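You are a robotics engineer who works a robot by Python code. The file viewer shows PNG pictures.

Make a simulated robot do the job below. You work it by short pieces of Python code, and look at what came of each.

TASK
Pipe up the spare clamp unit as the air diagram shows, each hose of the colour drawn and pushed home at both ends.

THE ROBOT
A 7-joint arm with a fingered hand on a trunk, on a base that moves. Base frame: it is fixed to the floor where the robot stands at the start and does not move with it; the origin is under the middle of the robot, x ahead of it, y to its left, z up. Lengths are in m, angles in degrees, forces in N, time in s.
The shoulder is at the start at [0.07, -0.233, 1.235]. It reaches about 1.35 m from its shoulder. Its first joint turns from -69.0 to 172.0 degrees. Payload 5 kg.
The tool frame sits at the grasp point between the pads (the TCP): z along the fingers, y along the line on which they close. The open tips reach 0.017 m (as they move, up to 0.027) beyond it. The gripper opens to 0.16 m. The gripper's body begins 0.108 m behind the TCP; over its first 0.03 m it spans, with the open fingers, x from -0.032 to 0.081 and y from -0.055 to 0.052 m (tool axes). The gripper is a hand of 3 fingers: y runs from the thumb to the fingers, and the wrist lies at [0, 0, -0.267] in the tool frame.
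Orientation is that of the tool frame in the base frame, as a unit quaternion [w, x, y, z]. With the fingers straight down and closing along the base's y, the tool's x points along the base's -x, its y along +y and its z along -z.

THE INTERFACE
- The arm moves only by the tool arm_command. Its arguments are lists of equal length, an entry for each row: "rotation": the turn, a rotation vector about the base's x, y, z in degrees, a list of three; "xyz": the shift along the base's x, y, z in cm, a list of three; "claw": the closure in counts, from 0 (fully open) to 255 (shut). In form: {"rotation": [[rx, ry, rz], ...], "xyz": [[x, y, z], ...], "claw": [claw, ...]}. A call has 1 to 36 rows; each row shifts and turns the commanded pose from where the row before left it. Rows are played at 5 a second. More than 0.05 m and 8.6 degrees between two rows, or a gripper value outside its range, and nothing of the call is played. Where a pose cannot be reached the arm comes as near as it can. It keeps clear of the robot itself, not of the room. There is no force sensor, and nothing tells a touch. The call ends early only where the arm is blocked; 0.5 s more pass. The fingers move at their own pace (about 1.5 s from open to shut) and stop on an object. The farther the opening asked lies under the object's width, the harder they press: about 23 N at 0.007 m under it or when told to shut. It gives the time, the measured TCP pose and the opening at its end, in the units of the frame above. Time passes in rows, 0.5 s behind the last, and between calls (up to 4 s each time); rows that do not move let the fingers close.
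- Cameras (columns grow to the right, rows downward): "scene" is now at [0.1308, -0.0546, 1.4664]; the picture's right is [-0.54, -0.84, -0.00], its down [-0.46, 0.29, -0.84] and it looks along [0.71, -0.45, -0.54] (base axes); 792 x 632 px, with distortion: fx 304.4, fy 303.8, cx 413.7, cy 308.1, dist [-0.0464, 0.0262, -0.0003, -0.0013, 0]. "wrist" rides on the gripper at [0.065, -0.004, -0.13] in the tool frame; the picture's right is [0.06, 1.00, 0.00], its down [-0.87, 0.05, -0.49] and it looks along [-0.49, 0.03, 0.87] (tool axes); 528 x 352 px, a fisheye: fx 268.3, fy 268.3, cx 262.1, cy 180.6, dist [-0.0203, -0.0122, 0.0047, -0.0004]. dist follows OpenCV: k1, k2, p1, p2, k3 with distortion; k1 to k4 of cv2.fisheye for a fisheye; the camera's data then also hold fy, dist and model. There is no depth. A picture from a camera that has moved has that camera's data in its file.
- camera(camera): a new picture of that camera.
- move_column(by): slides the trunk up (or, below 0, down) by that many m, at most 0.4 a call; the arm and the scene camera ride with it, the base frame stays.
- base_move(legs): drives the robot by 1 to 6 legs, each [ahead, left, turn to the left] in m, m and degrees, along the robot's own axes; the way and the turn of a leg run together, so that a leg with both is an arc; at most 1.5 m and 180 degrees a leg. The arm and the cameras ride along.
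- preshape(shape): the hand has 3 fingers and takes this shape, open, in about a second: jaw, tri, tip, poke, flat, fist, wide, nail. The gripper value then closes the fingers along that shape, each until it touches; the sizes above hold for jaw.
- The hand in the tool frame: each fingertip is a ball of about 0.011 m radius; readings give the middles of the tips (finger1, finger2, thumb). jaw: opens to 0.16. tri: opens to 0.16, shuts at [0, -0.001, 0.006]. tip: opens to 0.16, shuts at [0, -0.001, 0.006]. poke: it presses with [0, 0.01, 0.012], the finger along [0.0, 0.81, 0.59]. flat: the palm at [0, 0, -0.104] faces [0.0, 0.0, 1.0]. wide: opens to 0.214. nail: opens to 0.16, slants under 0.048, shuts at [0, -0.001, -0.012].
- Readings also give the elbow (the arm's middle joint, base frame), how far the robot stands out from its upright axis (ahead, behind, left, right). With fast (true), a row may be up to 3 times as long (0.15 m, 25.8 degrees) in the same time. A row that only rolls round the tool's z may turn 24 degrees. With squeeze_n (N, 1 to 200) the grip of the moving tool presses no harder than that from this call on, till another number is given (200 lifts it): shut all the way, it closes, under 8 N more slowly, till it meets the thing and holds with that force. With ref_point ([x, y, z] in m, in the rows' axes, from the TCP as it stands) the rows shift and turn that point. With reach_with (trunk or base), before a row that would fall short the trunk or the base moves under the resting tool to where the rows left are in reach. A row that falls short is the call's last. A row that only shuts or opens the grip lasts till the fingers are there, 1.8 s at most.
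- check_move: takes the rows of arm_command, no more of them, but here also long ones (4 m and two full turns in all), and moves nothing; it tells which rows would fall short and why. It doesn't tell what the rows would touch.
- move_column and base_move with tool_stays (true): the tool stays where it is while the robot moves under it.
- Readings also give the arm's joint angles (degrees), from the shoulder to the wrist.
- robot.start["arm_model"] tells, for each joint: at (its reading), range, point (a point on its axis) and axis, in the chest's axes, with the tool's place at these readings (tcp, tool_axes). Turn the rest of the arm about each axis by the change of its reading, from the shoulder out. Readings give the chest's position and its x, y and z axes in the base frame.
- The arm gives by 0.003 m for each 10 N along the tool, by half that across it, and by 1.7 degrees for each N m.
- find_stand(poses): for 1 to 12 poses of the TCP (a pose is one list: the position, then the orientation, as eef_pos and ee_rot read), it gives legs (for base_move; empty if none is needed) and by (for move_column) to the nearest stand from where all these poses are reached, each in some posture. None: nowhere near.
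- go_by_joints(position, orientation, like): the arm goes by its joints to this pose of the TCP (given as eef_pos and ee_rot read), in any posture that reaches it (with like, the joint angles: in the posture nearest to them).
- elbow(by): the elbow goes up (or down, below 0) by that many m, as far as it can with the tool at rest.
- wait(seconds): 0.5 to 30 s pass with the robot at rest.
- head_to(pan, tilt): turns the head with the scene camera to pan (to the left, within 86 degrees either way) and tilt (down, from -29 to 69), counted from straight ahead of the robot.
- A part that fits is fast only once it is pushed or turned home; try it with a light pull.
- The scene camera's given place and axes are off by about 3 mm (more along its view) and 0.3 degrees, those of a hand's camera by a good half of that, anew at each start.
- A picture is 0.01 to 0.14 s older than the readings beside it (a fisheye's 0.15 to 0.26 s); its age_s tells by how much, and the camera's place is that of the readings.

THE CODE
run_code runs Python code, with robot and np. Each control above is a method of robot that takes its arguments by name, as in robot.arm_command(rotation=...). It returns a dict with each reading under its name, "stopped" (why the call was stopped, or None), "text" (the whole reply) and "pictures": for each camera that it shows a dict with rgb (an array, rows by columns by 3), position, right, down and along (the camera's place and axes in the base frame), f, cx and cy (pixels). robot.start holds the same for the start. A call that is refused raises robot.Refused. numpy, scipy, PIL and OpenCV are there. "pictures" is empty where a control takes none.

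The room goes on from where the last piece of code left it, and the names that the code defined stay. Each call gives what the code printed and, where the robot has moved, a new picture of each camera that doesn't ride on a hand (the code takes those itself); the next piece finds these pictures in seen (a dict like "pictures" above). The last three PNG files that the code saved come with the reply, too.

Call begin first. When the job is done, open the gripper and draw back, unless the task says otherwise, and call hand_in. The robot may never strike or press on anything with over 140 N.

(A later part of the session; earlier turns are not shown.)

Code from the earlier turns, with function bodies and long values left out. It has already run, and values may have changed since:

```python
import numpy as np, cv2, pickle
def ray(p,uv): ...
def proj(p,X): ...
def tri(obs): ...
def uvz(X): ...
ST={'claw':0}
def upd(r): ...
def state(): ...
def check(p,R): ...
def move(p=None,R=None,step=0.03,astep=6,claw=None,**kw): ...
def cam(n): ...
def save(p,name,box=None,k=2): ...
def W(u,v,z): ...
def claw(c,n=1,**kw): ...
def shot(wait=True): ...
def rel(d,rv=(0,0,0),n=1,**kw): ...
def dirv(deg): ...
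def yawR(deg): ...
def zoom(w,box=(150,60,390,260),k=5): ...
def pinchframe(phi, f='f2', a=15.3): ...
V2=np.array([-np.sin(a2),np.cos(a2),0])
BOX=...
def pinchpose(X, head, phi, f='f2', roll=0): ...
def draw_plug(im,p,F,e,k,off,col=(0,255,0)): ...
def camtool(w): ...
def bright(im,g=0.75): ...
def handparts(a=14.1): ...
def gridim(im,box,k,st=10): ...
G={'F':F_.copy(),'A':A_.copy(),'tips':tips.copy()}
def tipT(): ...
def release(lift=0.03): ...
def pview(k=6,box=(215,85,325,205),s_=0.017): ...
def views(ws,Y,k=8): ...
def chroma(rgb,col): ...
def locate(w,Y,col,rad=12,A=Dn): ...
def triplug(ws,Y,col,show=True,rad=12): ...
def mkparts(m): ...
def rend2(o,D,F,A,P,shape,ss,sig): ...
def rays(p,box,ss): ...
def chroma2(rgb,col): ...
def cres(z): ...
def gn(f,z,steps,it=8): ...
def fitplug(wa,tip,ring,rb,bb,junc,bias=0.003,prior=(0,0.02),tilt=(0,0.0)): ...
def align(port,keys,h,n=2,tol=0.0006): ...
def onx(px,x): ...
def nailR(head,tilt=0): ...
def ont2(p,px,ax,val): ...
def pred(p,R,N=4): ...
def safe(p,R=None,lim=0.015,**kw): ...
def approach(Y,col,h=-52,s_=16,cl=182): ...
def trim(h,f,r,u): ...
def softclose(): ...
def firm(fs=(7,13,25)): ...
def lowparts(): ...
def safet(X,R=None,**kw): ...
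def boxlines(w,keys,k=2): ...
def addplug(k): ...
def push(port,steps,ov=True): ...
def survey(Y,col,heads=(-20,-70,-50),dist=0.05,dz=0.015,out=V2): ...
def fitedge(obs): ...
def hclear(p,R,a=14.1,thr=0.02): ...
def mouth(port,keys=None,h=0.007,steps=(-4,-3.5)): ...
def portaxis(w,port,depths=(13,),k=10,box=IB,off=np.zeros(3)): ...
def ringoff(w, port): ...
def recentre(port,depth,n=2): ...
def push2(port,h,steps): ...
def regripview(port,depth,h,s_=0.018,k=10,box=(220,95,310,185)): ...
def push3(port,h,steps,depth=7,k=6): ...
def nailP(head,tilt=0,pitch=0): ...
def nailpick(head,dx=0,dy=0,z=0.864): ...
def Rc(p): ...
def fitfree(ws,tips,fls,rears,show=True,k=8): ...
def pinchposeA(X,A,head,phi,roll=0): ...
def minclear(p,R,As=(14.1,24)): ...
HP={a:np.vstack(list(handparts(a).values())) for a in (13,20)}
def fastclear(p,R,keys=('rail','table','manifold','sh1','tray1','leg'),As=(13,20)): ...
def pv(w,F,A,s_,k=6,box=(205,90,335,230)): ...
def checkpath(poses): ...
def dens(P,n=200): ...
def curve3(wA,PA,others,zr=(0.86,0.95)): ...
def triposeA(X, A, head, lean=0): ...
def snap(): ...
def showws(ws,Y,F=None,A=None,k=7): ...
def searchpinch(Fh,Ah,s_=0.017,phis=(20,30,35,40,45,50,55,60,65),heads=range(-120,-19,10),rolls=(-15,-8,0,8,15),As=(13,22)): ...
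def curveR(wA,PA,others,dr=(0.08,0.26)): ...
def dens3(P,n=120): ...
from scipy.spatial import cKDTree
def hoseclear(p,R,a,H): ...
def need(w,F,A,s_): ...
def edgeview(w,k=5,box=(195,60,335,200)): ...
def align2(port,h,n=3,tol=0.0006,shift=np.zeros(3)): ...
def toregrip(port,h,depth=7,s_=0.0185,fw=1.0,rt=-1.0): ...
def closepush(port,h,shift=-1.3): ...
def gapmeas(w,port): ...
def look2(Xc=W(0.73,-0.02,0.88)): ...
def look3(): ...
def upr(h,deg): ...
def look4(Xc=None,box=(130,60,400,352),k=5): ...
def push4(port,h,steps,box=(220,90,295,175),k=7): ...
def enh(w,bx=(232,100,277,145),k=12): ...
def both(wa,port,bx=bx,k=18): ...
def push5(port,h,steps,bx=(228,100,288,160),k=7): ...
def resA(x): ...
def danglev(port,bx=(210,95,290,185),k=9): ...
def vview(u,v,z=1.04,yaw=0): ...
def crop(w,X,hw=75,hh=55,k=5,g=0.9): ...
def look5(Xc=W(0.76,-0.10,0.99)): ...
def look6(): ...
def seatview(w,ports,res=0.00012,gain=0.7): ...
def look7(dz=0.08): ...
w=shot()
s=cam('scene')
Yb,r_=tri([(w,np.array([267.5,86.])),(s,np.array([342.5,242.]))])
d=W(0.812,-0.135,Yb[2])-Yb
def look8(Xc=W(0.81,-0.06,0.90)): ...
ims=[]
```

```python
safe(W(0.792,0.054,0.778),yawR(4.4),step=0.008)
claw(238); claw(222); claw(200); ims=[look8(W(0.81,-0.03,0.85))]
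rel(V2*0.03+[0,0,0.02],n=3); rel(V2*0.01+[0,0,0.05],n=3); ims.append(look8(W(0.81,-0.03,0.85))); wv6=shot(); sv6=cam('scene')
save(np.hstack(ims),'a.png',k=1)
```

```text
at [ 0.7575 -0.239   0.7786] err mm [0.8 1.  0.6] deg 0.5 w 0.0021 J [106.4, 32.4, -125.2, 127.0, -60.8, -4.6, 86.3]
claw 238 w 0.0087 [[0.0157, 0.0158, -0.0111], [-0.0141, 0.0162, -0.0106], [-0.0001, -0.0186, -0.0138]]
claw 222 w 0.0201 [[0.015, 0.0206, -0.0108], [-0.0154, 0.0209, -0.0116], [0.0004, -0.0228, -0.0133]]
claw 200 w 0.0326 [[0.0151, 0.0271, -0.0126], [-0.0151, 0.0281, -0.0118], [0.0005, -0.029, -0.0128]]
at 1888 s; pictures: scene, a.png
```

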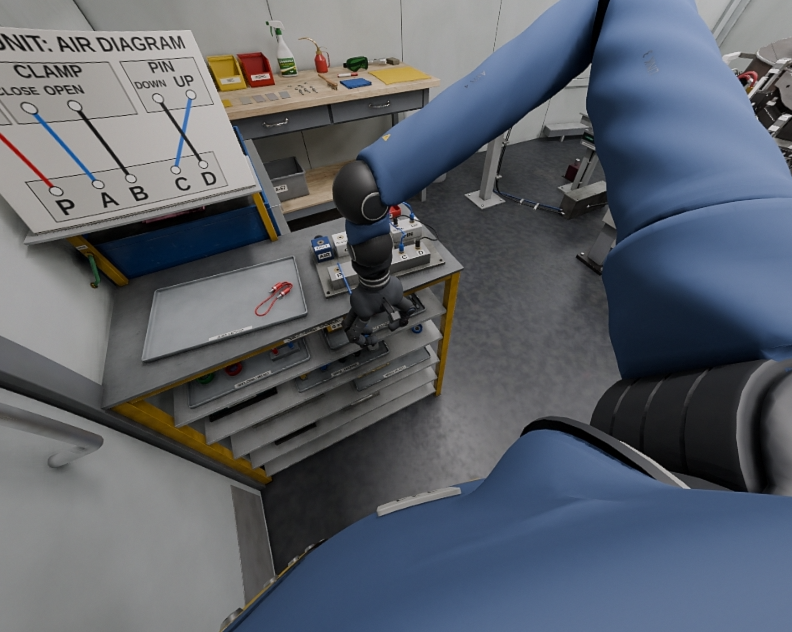

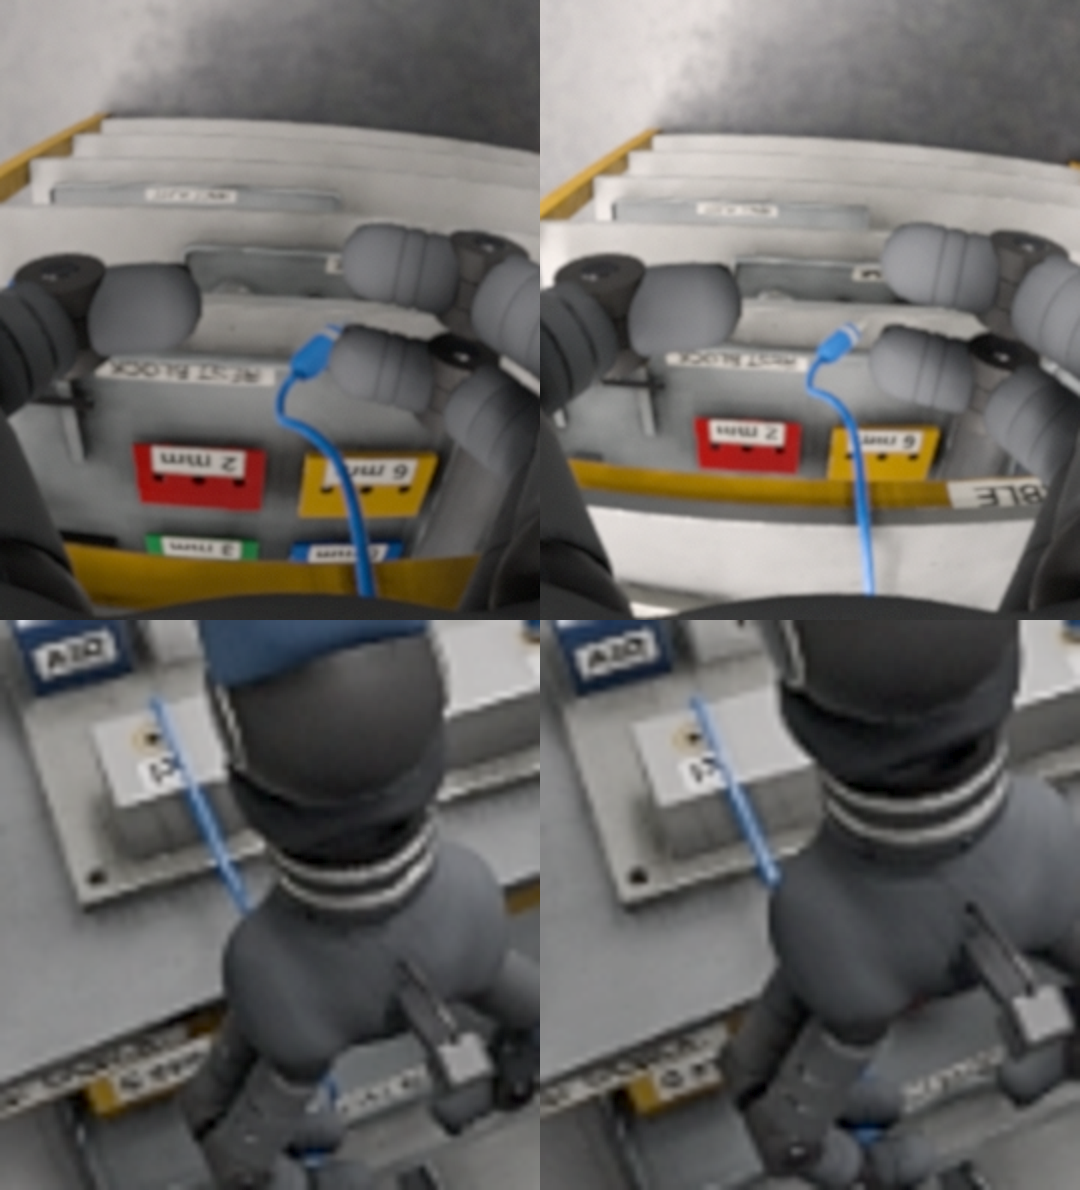

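```python
d=ray(wv6,np.array([277.5,192.5])); t=(0.012-uvz(wv6['position'])[1])/uvz(d)[1]; Y=wv6['position']+t*d; print(uvz(Y))
upd(robot.move_column(by=0.10,tool_stays=True)); upd(robot.preshape(shape='tip')); claw(175)
PHI=45; c,e,l,n=pinchframe(PHI,'f1')
p1,R1=pinchpose(W(0.79,0.09,0.80),-70,PHI,'f1'); print(checkpath([(p1,R1)])); safe(p1,R1)
ws=survey(Y+[0,0,-0.005],'blue',heads=(-90,-20,-55),dist=0.055,dz=0.012)
showws(ws,Y+[0,0,-0.005])
```

```text
[0.8179 0.012  0.7447]
claw 175 w 0.0505 [[0.0157, 0.0336, 0.0064], [-0.0153, 0.0336, 0.0064], [-0.0001, -0.0377, 0.0044]]
every row is in reach
at [ 0.7654 -0.2081  0.8091] err mm [ 0.4 -1.2  0.4] deg 0.4 w 0.0509 J [63.7, 58.0, -119.0, 139.3, 17.7, -63.9, 11.6]
at [ 0.7825 -0.2372  0.7602] err mm [ 0.2  0.2 -0.2] deg 0.2 w 0.0509 J [5.3, 29.0, -61.9, 130.8, 83.2, -67.1, -80.5]
pred {'h_table': 0.02} [ 28.  63. -56. 119. -40.  -7. -11.]
at [ 0.7254 -0.2407  0.7589] err mm [-2.1  0.1 -1.5] deg 0.2 w 0.0509 J [23.3, 61.1, -50.2, 119.2, -42.7, -8.6, -12.0]
at [ 0.7521 -0.2379  0.7606] err mm [ 2.2 -1.   0.2] deg 0.4 w 0.0509 J [11.5, 57.1, -48.9, 130.4, -22.7, -43.6, 2.4]
at 1906 s; pictures: scene, a.png
```

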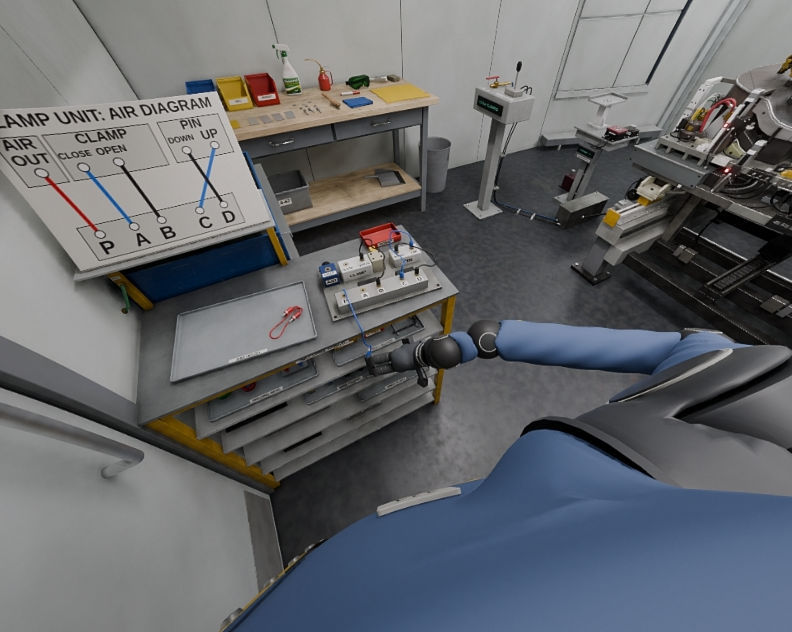

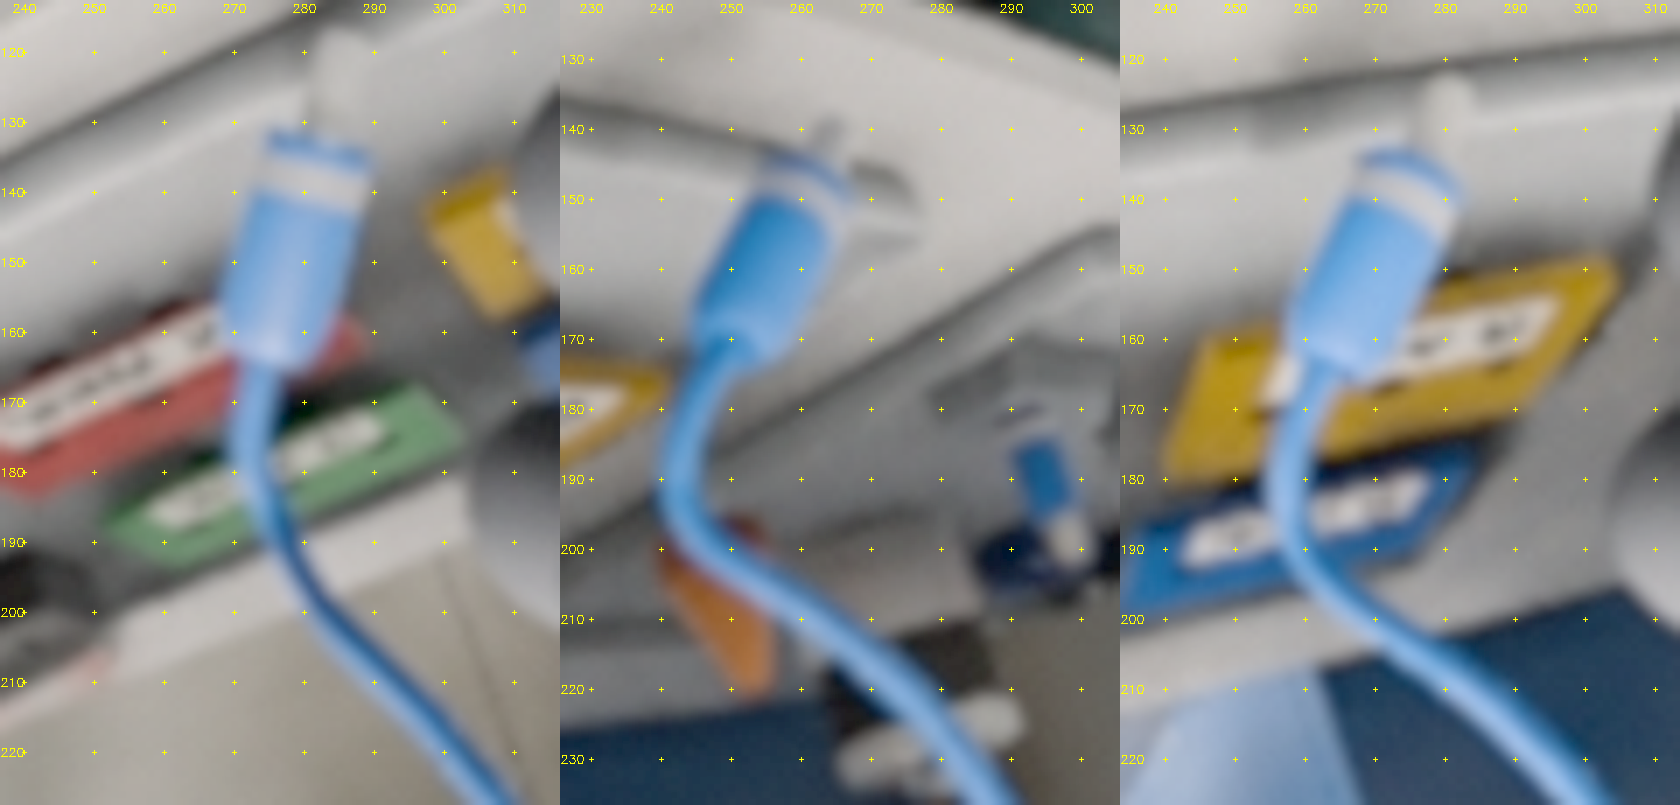

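```python
Fh,Ah=fitfree(ws,[(285.7,118),(264.3,140),(281,123.7)],[(282,133.3),(260.5,149.3),(274.8,137.5)],[(274.8,164),(249,171.5),(263,163.5)])
Q1=[(273.5,167),(272.5,175),(274,185),(278,195),(285,204),(295,214),(307,227)]
Q2=[(247.5,173),(243.5,182),(242.5,192),(246,200),(255,206),(268,214),(280,225),(288,236),(298,252)]
Q3=[(261.5,166),(257.5,176),(257,187),(261,195),(270,202),(284,211),(300,226),(312,242)]
Hh=curveR(ws[0],Q1,[(ws[1],Q2),(ws[2],Q3)],dr=(0.12,0.26)); Hh2=dens3(np.vstack([Fh-Ah*0.026,Hh,W(0.818,0.014,0.835),W(0.82,0.008,0.863)]))
def search2(Fh,Ah,Hh2,s_=0.019,phis=(20,25,30,35,40,45),rolls=(-8,-4,0,5)):
    TH=cKDTree(Hh2)
    for phi in phis:
        out=[]
        for head in range(-130,31,10):
            for roll in rolls:
                p_,R_=pinchposeA(Fh-Ah*s_,Ah,head,phi,roll)
                oc=fastclear(p_,R_,('rail','table','sh1','tray1','manifold'),(13,22,32))
                if oc<5: continue
                hc_=min(TH.query(p_+HP[a]@R_.T)[0].min()*1e3-2 for a in (22,32))
                out.append((round(min(hc_,oc-4),1),round(hc_,1),round(oc,1),head,roll))
        print(phi,[tuple(float(x) for x in o_) for o_ in sorted(out)[::-1][:4]])
search2(Fh,Ah,Hh2)
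```

```text
T [0.8363 0.0098 0.7086] [array([ 0. , -0.7]), array([0.5, 0.4]), array([-0.7,  0.3])] 
F [0.8281 0.0068 0.7189] [array([-0.3, -0.3]), array([0.1, 0.9]), array([-0.1, -0.5])] 
B [ 0.813  -0.0012  0.7377] [array([-0.2, -0.9]), array([0.4, 0.4]), array([-0.5,  0.6])] 0.038857895526603826
F [0.8284 0.0064 0.7185] [ 0.8264 -0.0571  0.7185] A [ 0.5999  0.2888 -0.7461] tilt 41.744855330082366 rms 0.46049427357650335
(273.5, 167) [ 0.8108 -0.0027  0.74  ] 0.7
(272.5, 175) [ 0.8073 -0.0056  0.7451] 0.3
(274, 185) [ 0.8053 -0.0082  0.7529] 0.3
(278, 195) [ 0.806  -0.0057  0.7627] 0.3
(285, 204) [0.8099 0.0017 0.7733] 0.5
(295, 214) [0.8152 0.0068 0.7843] 0.5
(307, 227) [0.8205 0.0088 0.7968] 0.2
20 []
25 []
30 []
35 []
40 []
45 [(-0.4, -0.4, 8.1, -30.0, -8.0)]
at 1906 s; pictures: a.png
```

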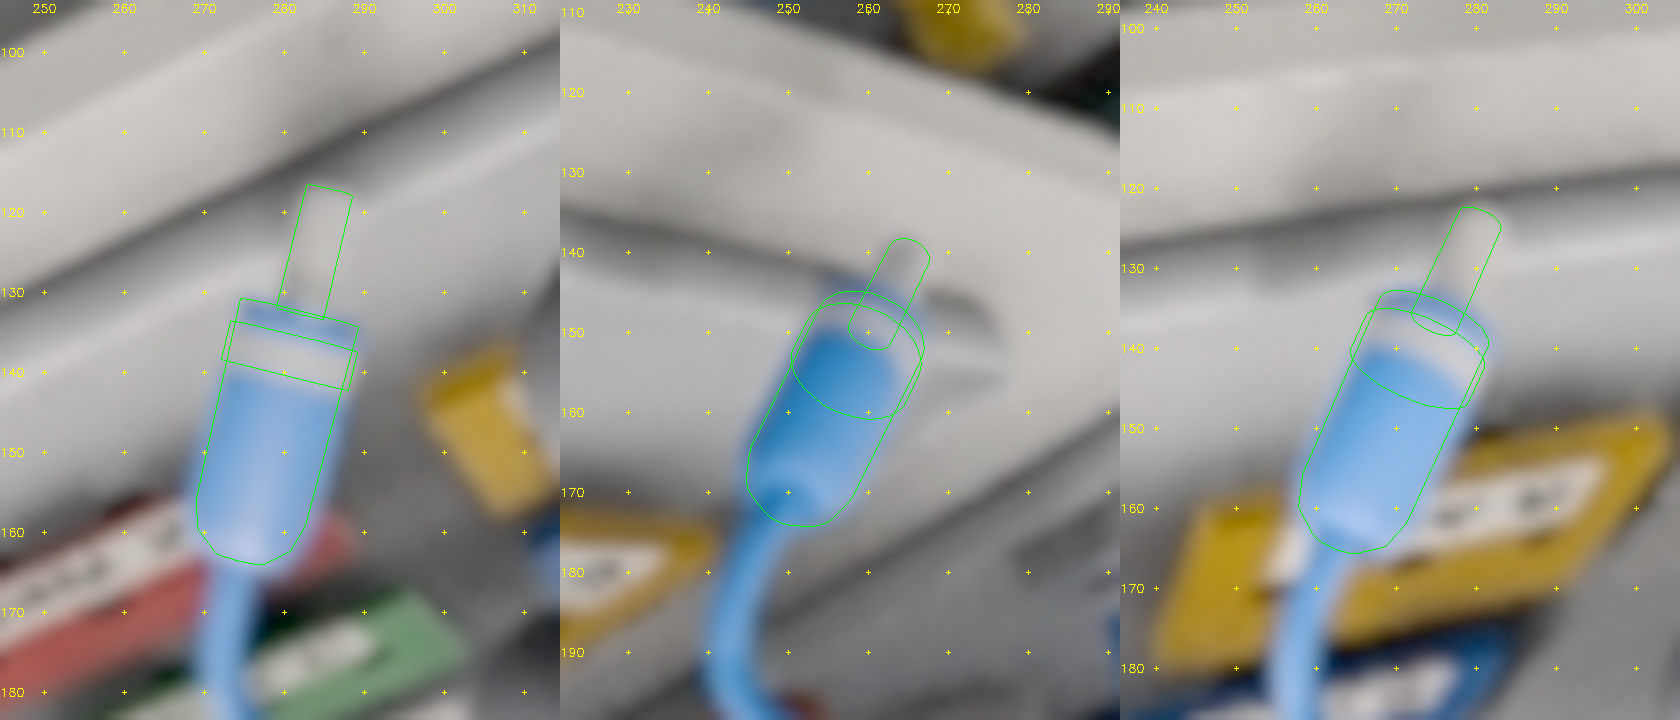

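```python
search2(Fh,Ah,Hh2,phis=(40,45,50,55,60,65,70),rolls=(-20,-14,-8,0))
```

```text
40 [(0.6, 0.6, 6.8, -30.0, -20.0), (-0.7, -0.7, 8.4, -40.0, -20.0)]
45 [(0.5, 0.5, 8.4, -40.0, -14.0), (-0.4, -0.4, 8.1, -30.0, -8.0), (-0.6, -0.6, 8.2, -20.0, -14.0), (-0.7, -0.7, 12.6, -30.0, -20.0)]
50 [(1.5, 1.5, 7.0, -50.0, -14.0), (0.9, 0.9, 13.6, -40.0, -20.0), (0.3, 0.3, 8.7, -40.0, -8.0), (-0.4, -0.4, 9.3, -30.0, -14.0)]
55 [(1.9, 1.9, 8.6, -50.0, -8.0), (1.0, 1.0, 6.4, -60.0, -14.0), (0.4, 0.4, 12.8, -50.0, -20.0), (0.2, 0.2, 9.7, -30.0, -20.0)]
60 [(1.6, 1.6, 8.9, -60.0, -8.0), (0.4, 0.4, 12.2, -60.0, -20.0), (0.1, 0.1, 10.9, -50.0, -8.0), (0.0, 0.0, 8.7, -70.0, -20.0)]
65 [(1.5, 1.5, 7.4, -80.0, -20.0), (0.9, 0.9, 9.6, -70.0, -8.0), (0.1, 0.1, 12.0, -50.0, -14.0), (-0.0, -0.0, 11.0, -60.0, -8.0)]
70 [(0.6, 0.6, 12.3, -70.0, -20.0), (0.2, 0.2, 14.4, -60.0, -20.0), (-0.0, -0.0, 5.7, -90.0, -20.0), (-0.3, -0.3, 12.3, -80.0, -20.0)]
at 1906 s; pictures: none, as the robot has not moved
```

```python
def hoseparts(p,R,a,H,thr=4):
    out={}; T=cKDTree(H)
    for nm,v in handparts(a).items():
        d,i=T.query(p+v@R.T); j=d.argmin()
        if d[j]*1e3-2<thr: out[nm]=(round(d[j]*1e3-2,1),round(H[i[j]][2],3))
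    return out
for phi,head,roll in [(55,-50,-8),(60,-60,-8),(60,-70,0),(65,-80,-8),(50,-50,-14)]:
    p_,R_=pinchposeA(Fh-Ah*0.019,Ah,head,phi,roll); print(phi,head,roll,hoseparts(p_,R_,28,Hh2),minclear(p_,R_,(13,28)))
for head in (-60,-75,-90):
    p_,R_=triposeA(Fh-Ah*0.006,Ah,head); print('tri',head,minclear(p_,R_,(13,28)),hoseparts(p_,R_,28,Hh2),uvz(p_+R_@[0,0,-0.267]).round(3),check(p_,R_)[:80])
print(ST['r']['joint angles'],ST['r']['elbow'])
```

```text
55 -50 -8 {'f2dj': (np.float64(2.9), np.float64(0.794))} (8.7, 'rail', 'f2mj', 28)
60 -60 -8 {'f2dj': (np.float64(3.0), np.float64(0.778))} (9.2, 'rail', 'f2mj', 28)
60 -70 0 {'f1dj': (np.float64(2.4), np.float64(0.791)), 'f2dj': (np.float64(-1.1), np.float64(0.779))} (1.3, 'rail', 'f2mj', 28)
65 -80 -8 {'f2dj': (np.float64(3.2), np.float64(0.787)), 'f2mj': (np.float64(0.2), np.float64(0.817))} (4.5, 'rail', 'f2mj', 28)
50 -50 -14 {'f2dj': (np.float64(1.6), np.float64(0.79)), 'f2mj': (np.float64(2.9), np.float64(0.809))} (7.2, 'rail', 'f2mj', 28)
tri -60 (9.8, 'sh1', 'tdj', 28) {} [0.697 0.245 0.714] every row is in reach
fingertips at the last pose, as now bent (base frame): [[0
tri -75 (12.4, 'sh1', 'ttip', 28) {} [0.734 0.26  0.749] every row is in reach
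fingertips at the last pose, as now bent (base frame): [[0
tri -90 (12.7, 'sh1', 'tnail', 28) {} [0.776 0.266 0.785] every row is in reach
fingertips at the last pose, as now bent (base frame): [[0
[11.4, 57.1, -48.9, 130.4, -22.6, -43.7, 2.2] [0.3862, 0.3447, 1.0204]
at 1906 s; pictures: scene
```

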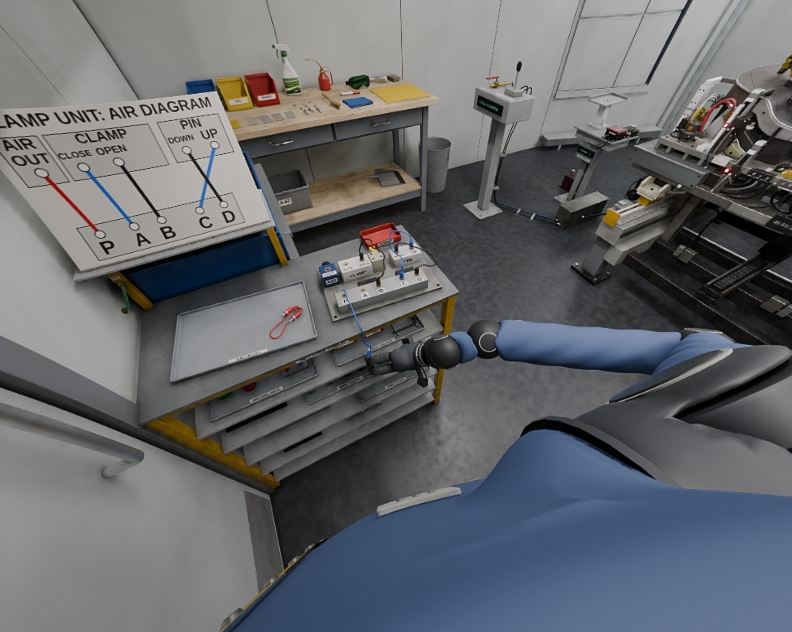

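```python
import inspect
r=state(); print(r['text'][:1500])
w=shot(); save(bright(w['rgb'],0.7),'a.png',k=2)
s=cam('scene'); save(s['rgb'],'b.png',k=2)
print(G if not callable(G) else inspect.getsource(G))
```

```text
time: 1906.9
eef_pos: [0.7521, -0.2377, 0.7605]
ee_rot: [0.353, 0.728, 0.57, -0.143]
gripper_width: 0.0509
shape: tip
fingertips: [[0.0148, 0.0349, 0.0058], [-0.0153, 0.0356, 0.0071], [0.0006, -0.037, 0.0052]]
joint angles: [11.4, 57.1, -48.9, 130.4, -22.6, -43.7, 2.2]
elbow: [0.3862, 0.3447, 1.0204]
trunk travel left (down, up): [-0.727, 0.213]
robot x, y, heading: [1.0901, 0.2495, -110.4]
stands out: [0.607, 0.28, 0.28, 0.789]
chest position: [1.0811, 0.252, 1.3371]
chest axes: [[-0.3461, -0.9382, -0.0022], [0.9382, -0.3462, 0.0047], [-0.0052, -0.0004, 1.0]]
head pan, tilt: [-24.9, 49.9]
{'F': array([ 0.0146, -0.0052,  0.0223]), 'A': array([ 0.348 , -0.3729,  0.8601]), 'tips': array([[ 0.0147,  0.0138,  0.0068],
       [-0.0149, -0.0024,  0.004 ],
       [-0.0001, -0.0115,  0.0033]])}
at 1907 s; pictures: scene, a.png, b.png
```

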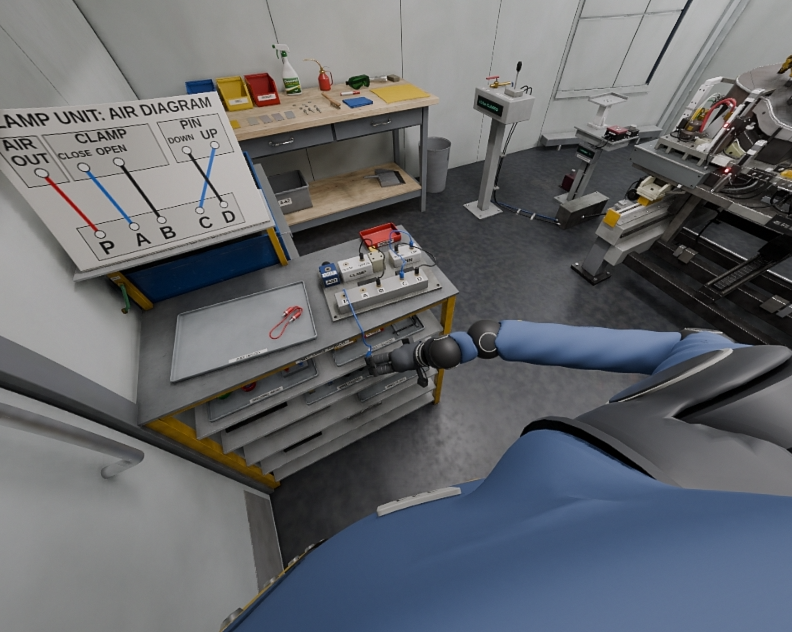

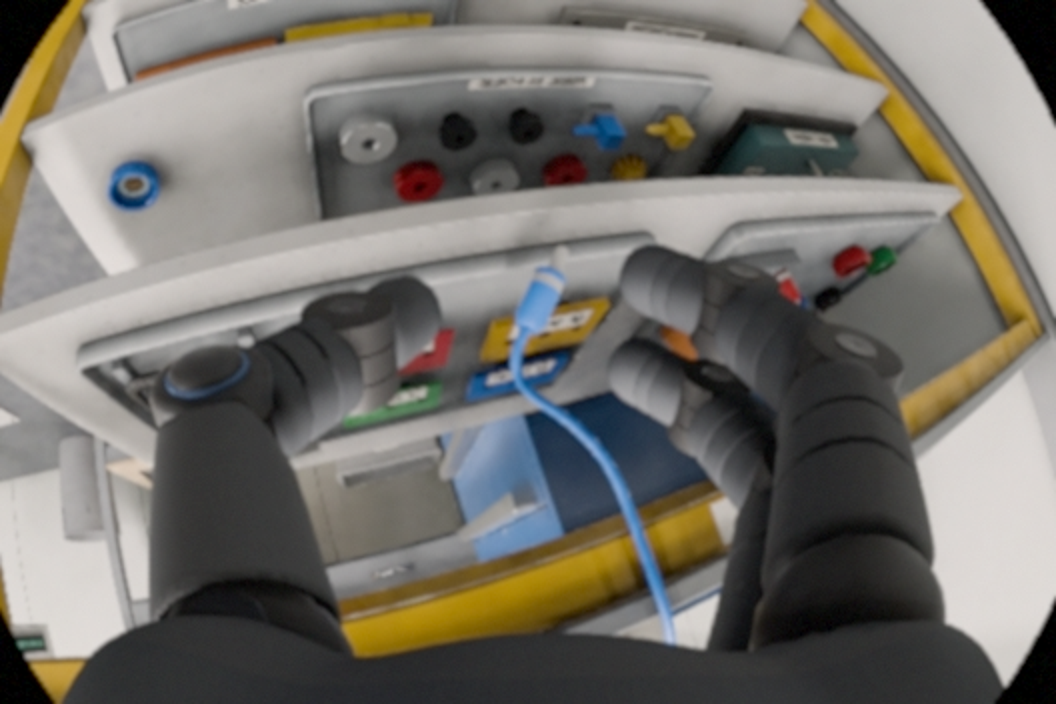

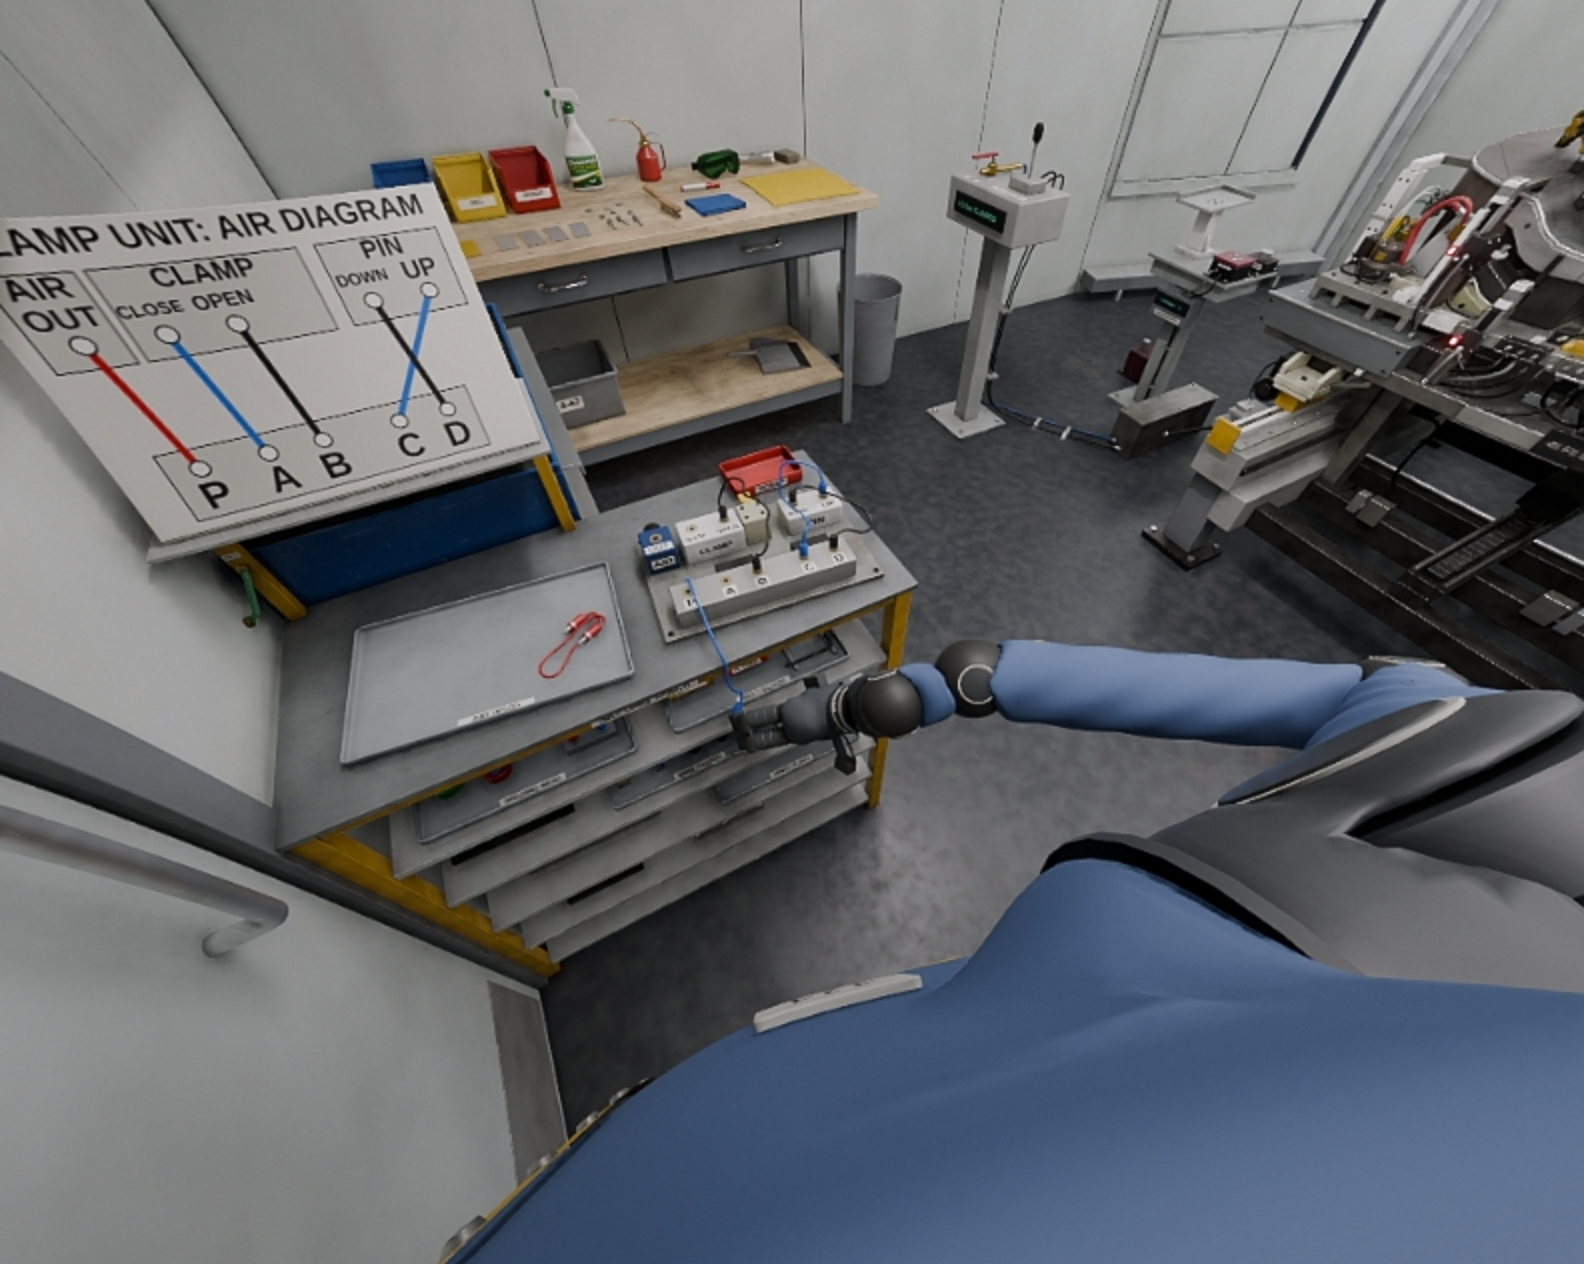

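```python
search2(Fh,Ah,Hh2,phis=(40,45,50,55,60,65),rolls=(-12,-8,-4,0))
print(uvz(Hh2[::max(1,len(Hh2)//14)]).round(3) if Hh2.ndim==2 else None)
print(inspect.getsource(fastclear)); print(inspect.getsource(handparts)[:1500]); print(uvz(dirv(-50)),uvz(dirv(50)))
```

```text
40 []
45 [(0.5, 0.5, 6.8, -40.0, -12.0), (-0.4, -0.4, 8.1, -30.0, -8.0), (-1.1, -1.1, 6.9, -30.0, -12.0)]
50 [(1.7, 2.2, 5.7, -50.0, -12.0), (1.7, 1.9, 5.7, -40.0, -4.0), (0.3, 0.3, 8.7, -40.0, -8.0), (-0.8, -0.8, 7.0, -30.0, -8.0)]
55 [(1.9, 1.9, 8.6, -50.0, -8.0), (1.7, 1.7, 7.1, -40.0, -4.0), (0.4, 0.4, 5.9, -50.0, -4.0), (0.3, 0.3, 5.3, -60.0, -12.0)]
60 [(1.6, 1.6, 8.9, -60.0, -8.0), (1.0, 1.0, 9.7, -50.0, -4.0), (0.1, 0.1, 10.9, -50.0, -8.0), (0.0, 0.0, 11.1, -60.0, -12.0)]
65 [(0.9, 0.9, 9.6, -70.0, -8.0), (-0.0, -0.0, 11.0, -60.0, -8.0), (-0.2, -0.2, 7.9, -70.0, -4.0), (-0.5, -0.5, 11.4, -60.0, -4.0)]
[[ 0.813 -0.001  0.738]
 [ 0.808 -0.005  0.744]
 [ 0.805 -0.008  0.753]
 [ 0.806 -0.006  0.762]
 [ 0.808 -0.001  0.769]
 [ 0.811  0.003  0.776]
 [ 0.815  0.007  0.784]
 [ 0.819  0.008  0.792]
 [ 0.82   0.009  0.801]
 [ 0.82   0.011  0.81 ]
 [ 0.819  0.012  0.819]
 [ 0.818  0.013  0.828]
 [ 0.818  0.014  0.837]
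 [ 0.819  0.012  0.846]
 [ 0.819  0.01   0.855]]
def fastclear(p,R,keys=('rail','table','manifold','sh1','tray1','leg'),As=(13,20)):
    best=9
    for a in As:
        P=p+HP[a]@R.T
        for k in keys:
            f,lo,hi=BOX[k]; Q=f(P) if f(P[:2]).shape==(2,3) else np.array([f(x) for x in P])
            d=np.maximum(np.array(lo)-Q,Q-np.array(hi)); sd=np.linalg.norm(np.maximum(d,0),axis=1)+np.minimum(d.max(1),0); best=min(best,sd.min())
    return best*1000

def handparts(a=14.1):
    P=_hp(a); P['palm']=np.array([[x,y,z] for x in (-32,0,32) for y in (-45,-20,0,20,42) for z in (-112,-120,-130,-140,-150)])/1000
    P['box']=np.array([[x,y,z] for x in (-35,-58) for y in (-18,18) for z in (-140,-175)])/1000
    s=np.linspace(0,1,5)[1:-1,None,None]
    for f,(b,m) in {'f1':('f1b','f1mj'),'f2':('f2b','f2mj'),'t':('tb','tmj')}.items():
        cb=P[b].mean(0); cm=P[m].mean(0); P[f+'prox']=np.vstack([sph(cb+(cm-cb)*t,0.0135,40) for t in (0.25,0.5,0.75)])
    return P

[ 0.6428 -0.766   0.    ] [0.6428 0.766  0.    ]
at 1907 s; pictures: none, as the robot has not moved
```

```python
for hd in (-60,-75,-90):
    p_,R_=triposeA(Fh-Ah*0.006,Ah,hd)
    pre=p_-R_[:,2]*0.04
    A2=W(-0.70,-0.15,-0.70)-W(0,0,0); A2/=np.linalg.norm(A2)
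    X2=W(0.80,0.012,0.728)
    p2,R2=triposeA(X2,A2,hd)
    print(hd,uvz(R_[:,2]),checkpath([(pre,R_),(p_,R_),(p2,R2)]))
    print('  clear',fastclear(p_,R_,As=(13,22,32)),hoseclear(p_,R_,32,Hh2),hoseclear(p_,R_,22,Hh2),fastclear(p2,R2,As=(13,22,32)),pred(pre,R_),pred(p2,R2))
print({k:(v[1],v[2]) for k,v in BOX.items() if k in('rail','table','sh1','tray1')})
```

```text
-60 [ 0.4707 -0.8815  0.0372] every row is in reach
  clear 7.841428598203621 (np.float64(20.7), 'f2tip') (np.float64(10.8), 'f2tip') 16.690246152938737 ({}, array([-12.,  40., -46., 109.,  30.,  11., -24.])) ({}, array([  -0.,   45.,  -61.,  114.,   41.,  -11., -108.]))
-75 [ 0.3356 -0.9374 -0.093 ] every row is in reach
  clear 9.708099764919504 (np.float64(20.7), 'f2tip') (np.float64(10.8), 'f2tip') 12.434879688897535 ({}, array([-13.,  38., -47., 115.,  34.,  -3., -30.])) ({}, array([  -1.,   40.,  -64.,  110.,   53.,   -5., -113.]))
-90 [ 0.181  -0.9574 -0.2251] every row is in reach
  clear 10.241577437933989 (np.float64(20.7), 'f2tip') (np.float64(10.8), 'f2tip') 10.015022234462416 ({}, array([-15.,  31., -45., 119.,  40., -17., -39.])) ({'h_sh1': 0.02}, array([   0.,   34.,  -67.,  104.,   65.,    2., -114.]))
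{'table': ([0.497, -0.47, 0.85], [1.4, -0.057, 0.862]), 'rail': ([0.51, -0.098, 0.815], [1.4, -0.065, 0.85]), 'sh1': ([0.533, -0.45, 0.665], [1.4, -0.069, 0.683]), 'tray1': ([0.565, -0.35, 0.68], [0.9, -0.1, 0.7])}
at 1907 s; pictures: scene
```

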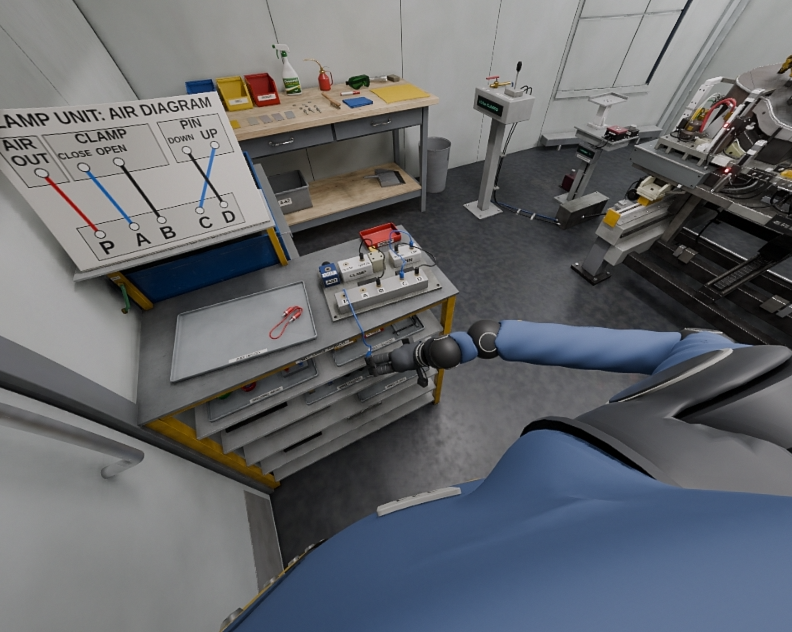

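```python
pT,RT=triposeA(Fh-Ah*0.006,Ah,-70)
pre=pT-RT[:,2]*0.045
print(uvz(ST['p']),uvz(pre))
safe(pre,RT,step=0.02,claw=185)
w1=shot()
safe(pT-RT[:,2]*0.022,RT,step=0.01)
w2=shot()
ims=[]
for w_ in (w1,w2):
    box=(190,60,340,250); im=bright(zoom(w_,box,5),0.7); draw_plug(im,w_,Fh,Ah,5,box[:2]); ims.append(gridim(im,box,5))
save(np.hstack(ims),'a.png',k=1)
```

```text
[0.7869 0.0545 0.7604] [0.8062 0.0516 0.7262]
at [ 0.7696 -0.2464  0.7271] err mm [0.6 1.1 0.9] deg 0.1 w 0.0439 J [-12.7, 39.8, -47.9, 113.7, 34.2, 1.2, -27.5]
at [ 0.7678 -0.2697  0.7241] err mm [-1.6  0.8 -0.9] deg 0.3 w 0.0439 J [-10.2, 38.7, -48.4, 112.1, 33.7, 0.2, -26.9]
at 1911 s; pictures: scene, a.png
```

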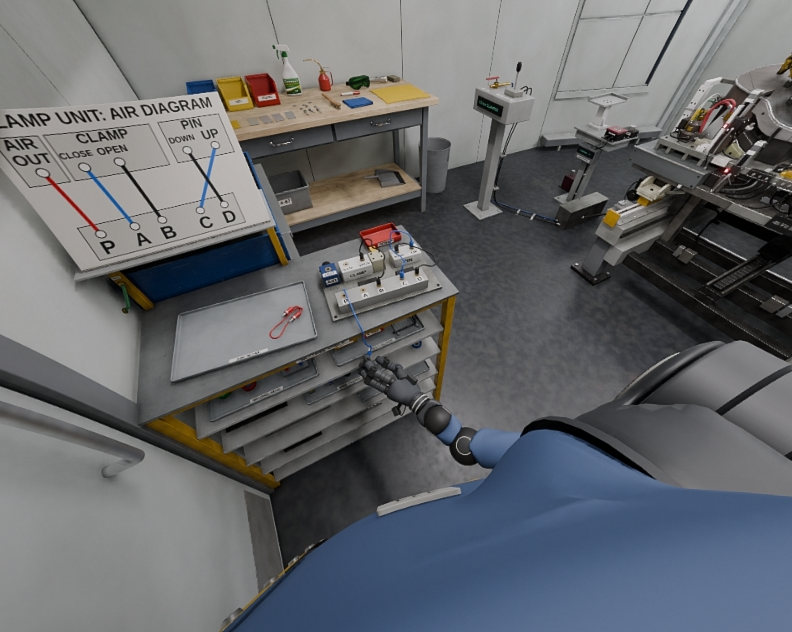

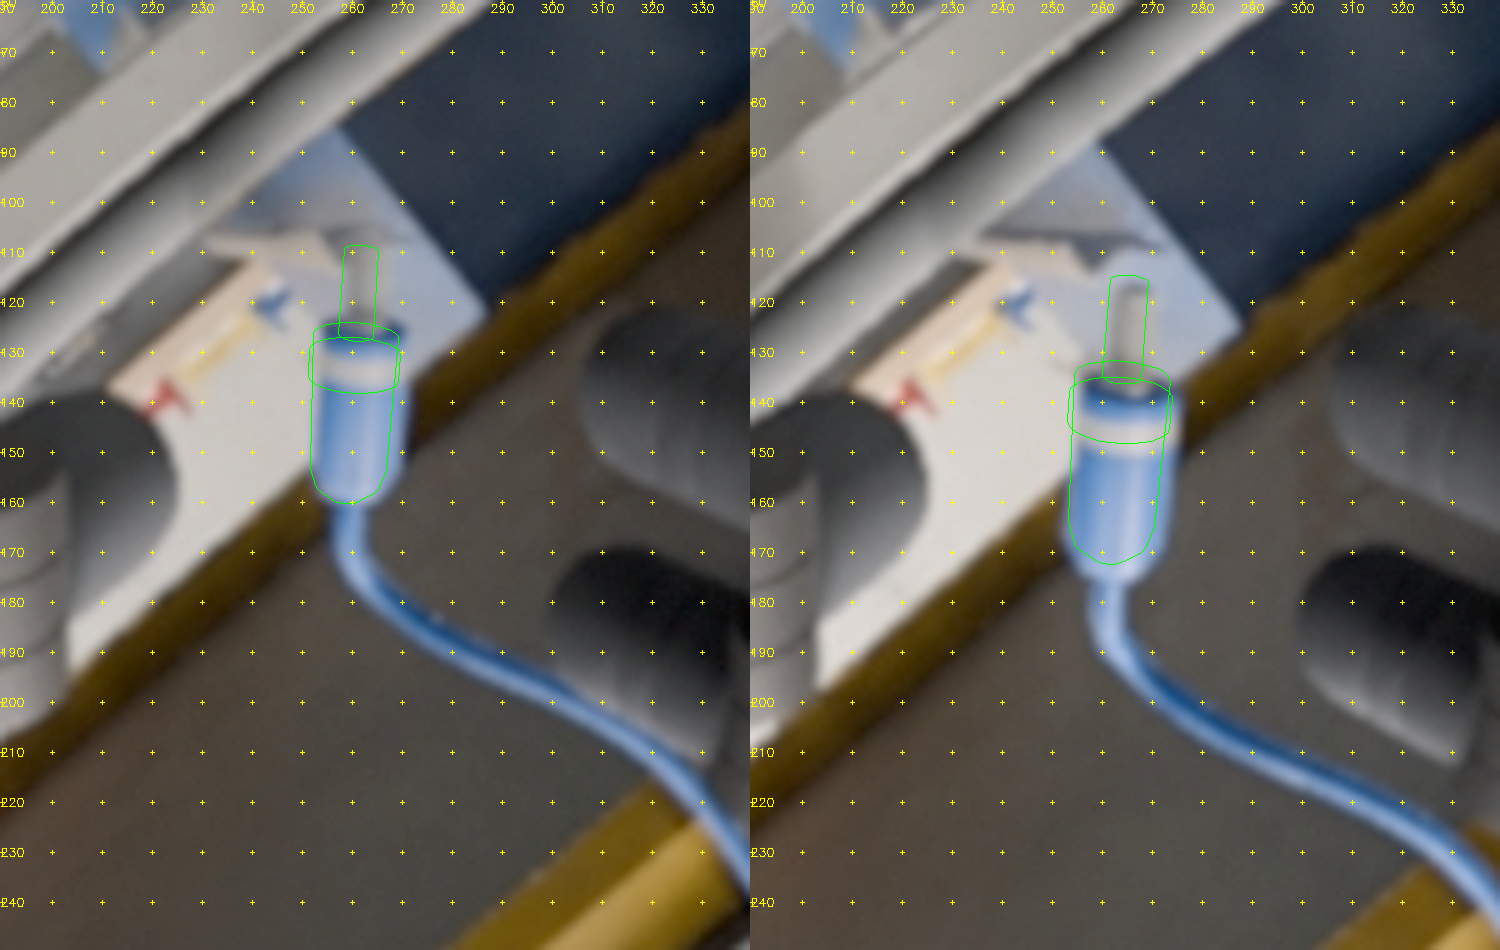

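```python
tgt=pT-RT[:,2]*0.001-RT[:,0]*0.001
move(tgt,RT,step=0.006)
d=tgt-ST['p']
if np.linalg.norm(d)>0.001: rel(d)
w1=shot()
claw(215,squeeze_n=4); w2=shot()
ims=[]
for w_ in (w1,w2):
    box=(190,80,340,250); im=bright(zoom(w_,box,5),0.7); draw_plug(im,w_,Fh,Ah,5,box[:2]); ims.append(gridim(im,box,5))
save(np.hstack(ims),'a.png',k=1)
tp,tR=camtool(w2); print(((Fh-tp)@tR*1000).round(1), Ah@tR)
```

```text
at [ 0.7702 -0.2917  0.7261] err mm [ 1.1 -0.2  1.3] deg 0.1 w 0.0439 J [-8.4, 37.7, -48.3, 111.2, 32.4, -1.0, -26.8]
claw 215 w 0.026 [[0.0143, 0.0229, 0.0052], [-0.0147, 0.0237, 0.0065], [0.0006, -0.0238, 0.0041]]
[6.9 0.4 6.2] [ 1.     -0.0014  0.004 ]
at 1916 s; pictures: scene, a.png
```

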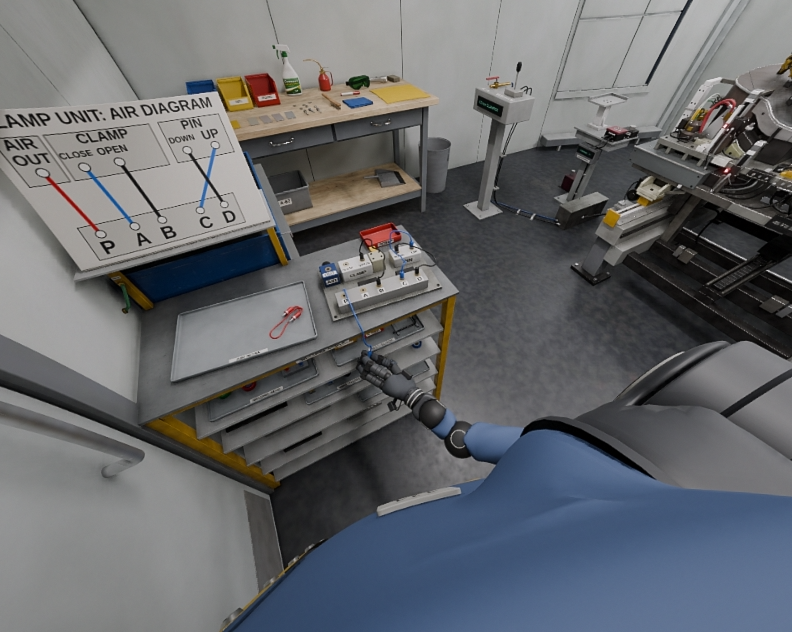

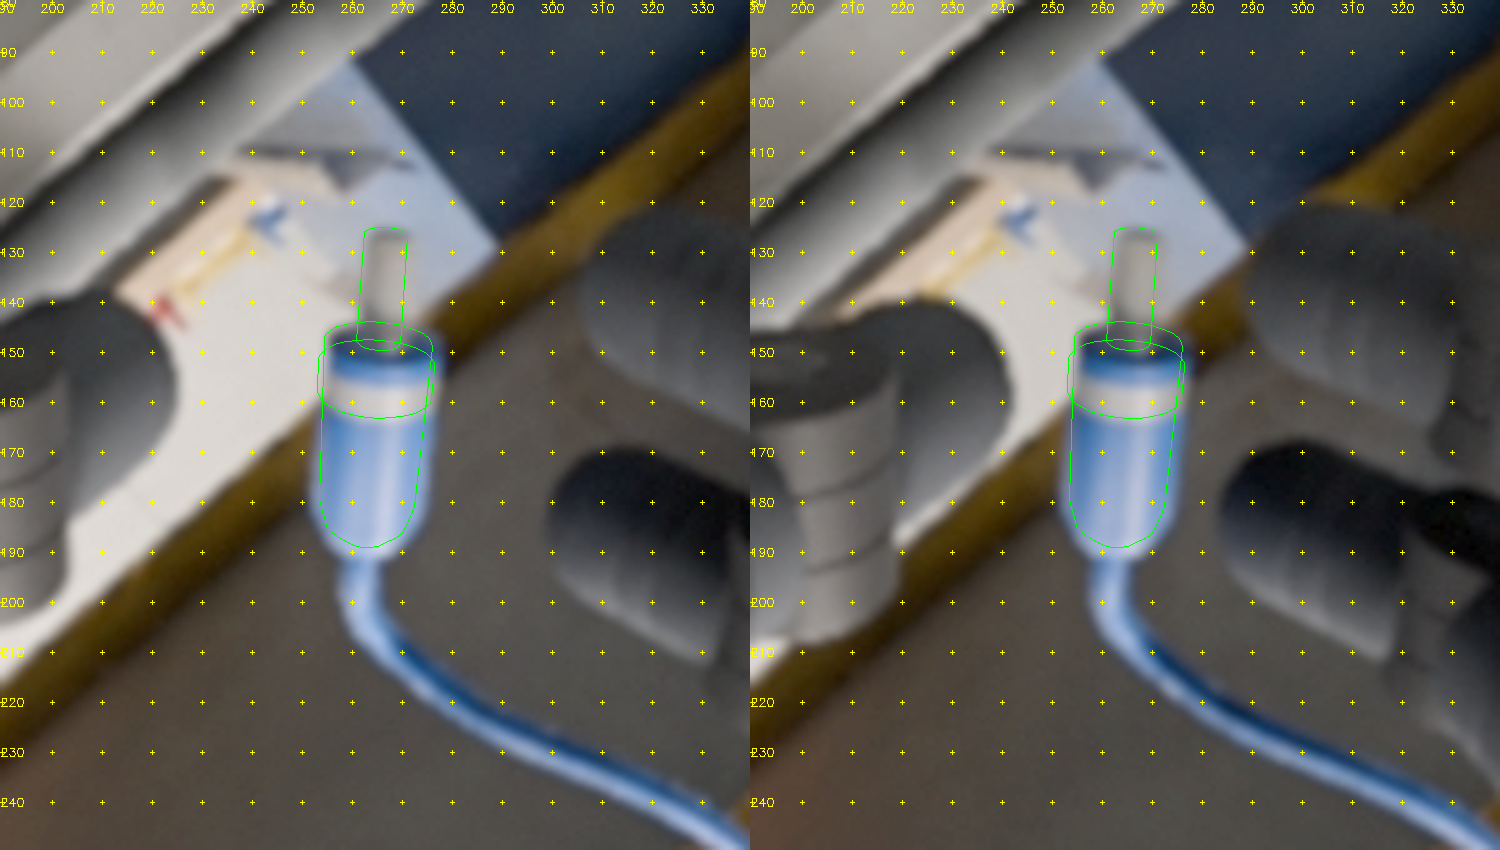

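```python
claw(255,n=4,squeeze_n=4); w1=shot(); print(w1['tips'])
save(bright(zoom(w1,(150,60,400,300),4),0.7),'a.png',k=1)
```

```text
claw 255 w 0.0082 [[0.0149, 0.0131, 0.0063], [-0.0158, 0.0142, 0.0064], [-0.0001, -0.0165, 0.0049]]
[[ 0.0149  0.0131  0.0063]
 [-0.0158  0.0142  0.0064]
 [-0.0001 -0.0165  0.0049]]
at 1918 s; pictures: scene, a.png
```

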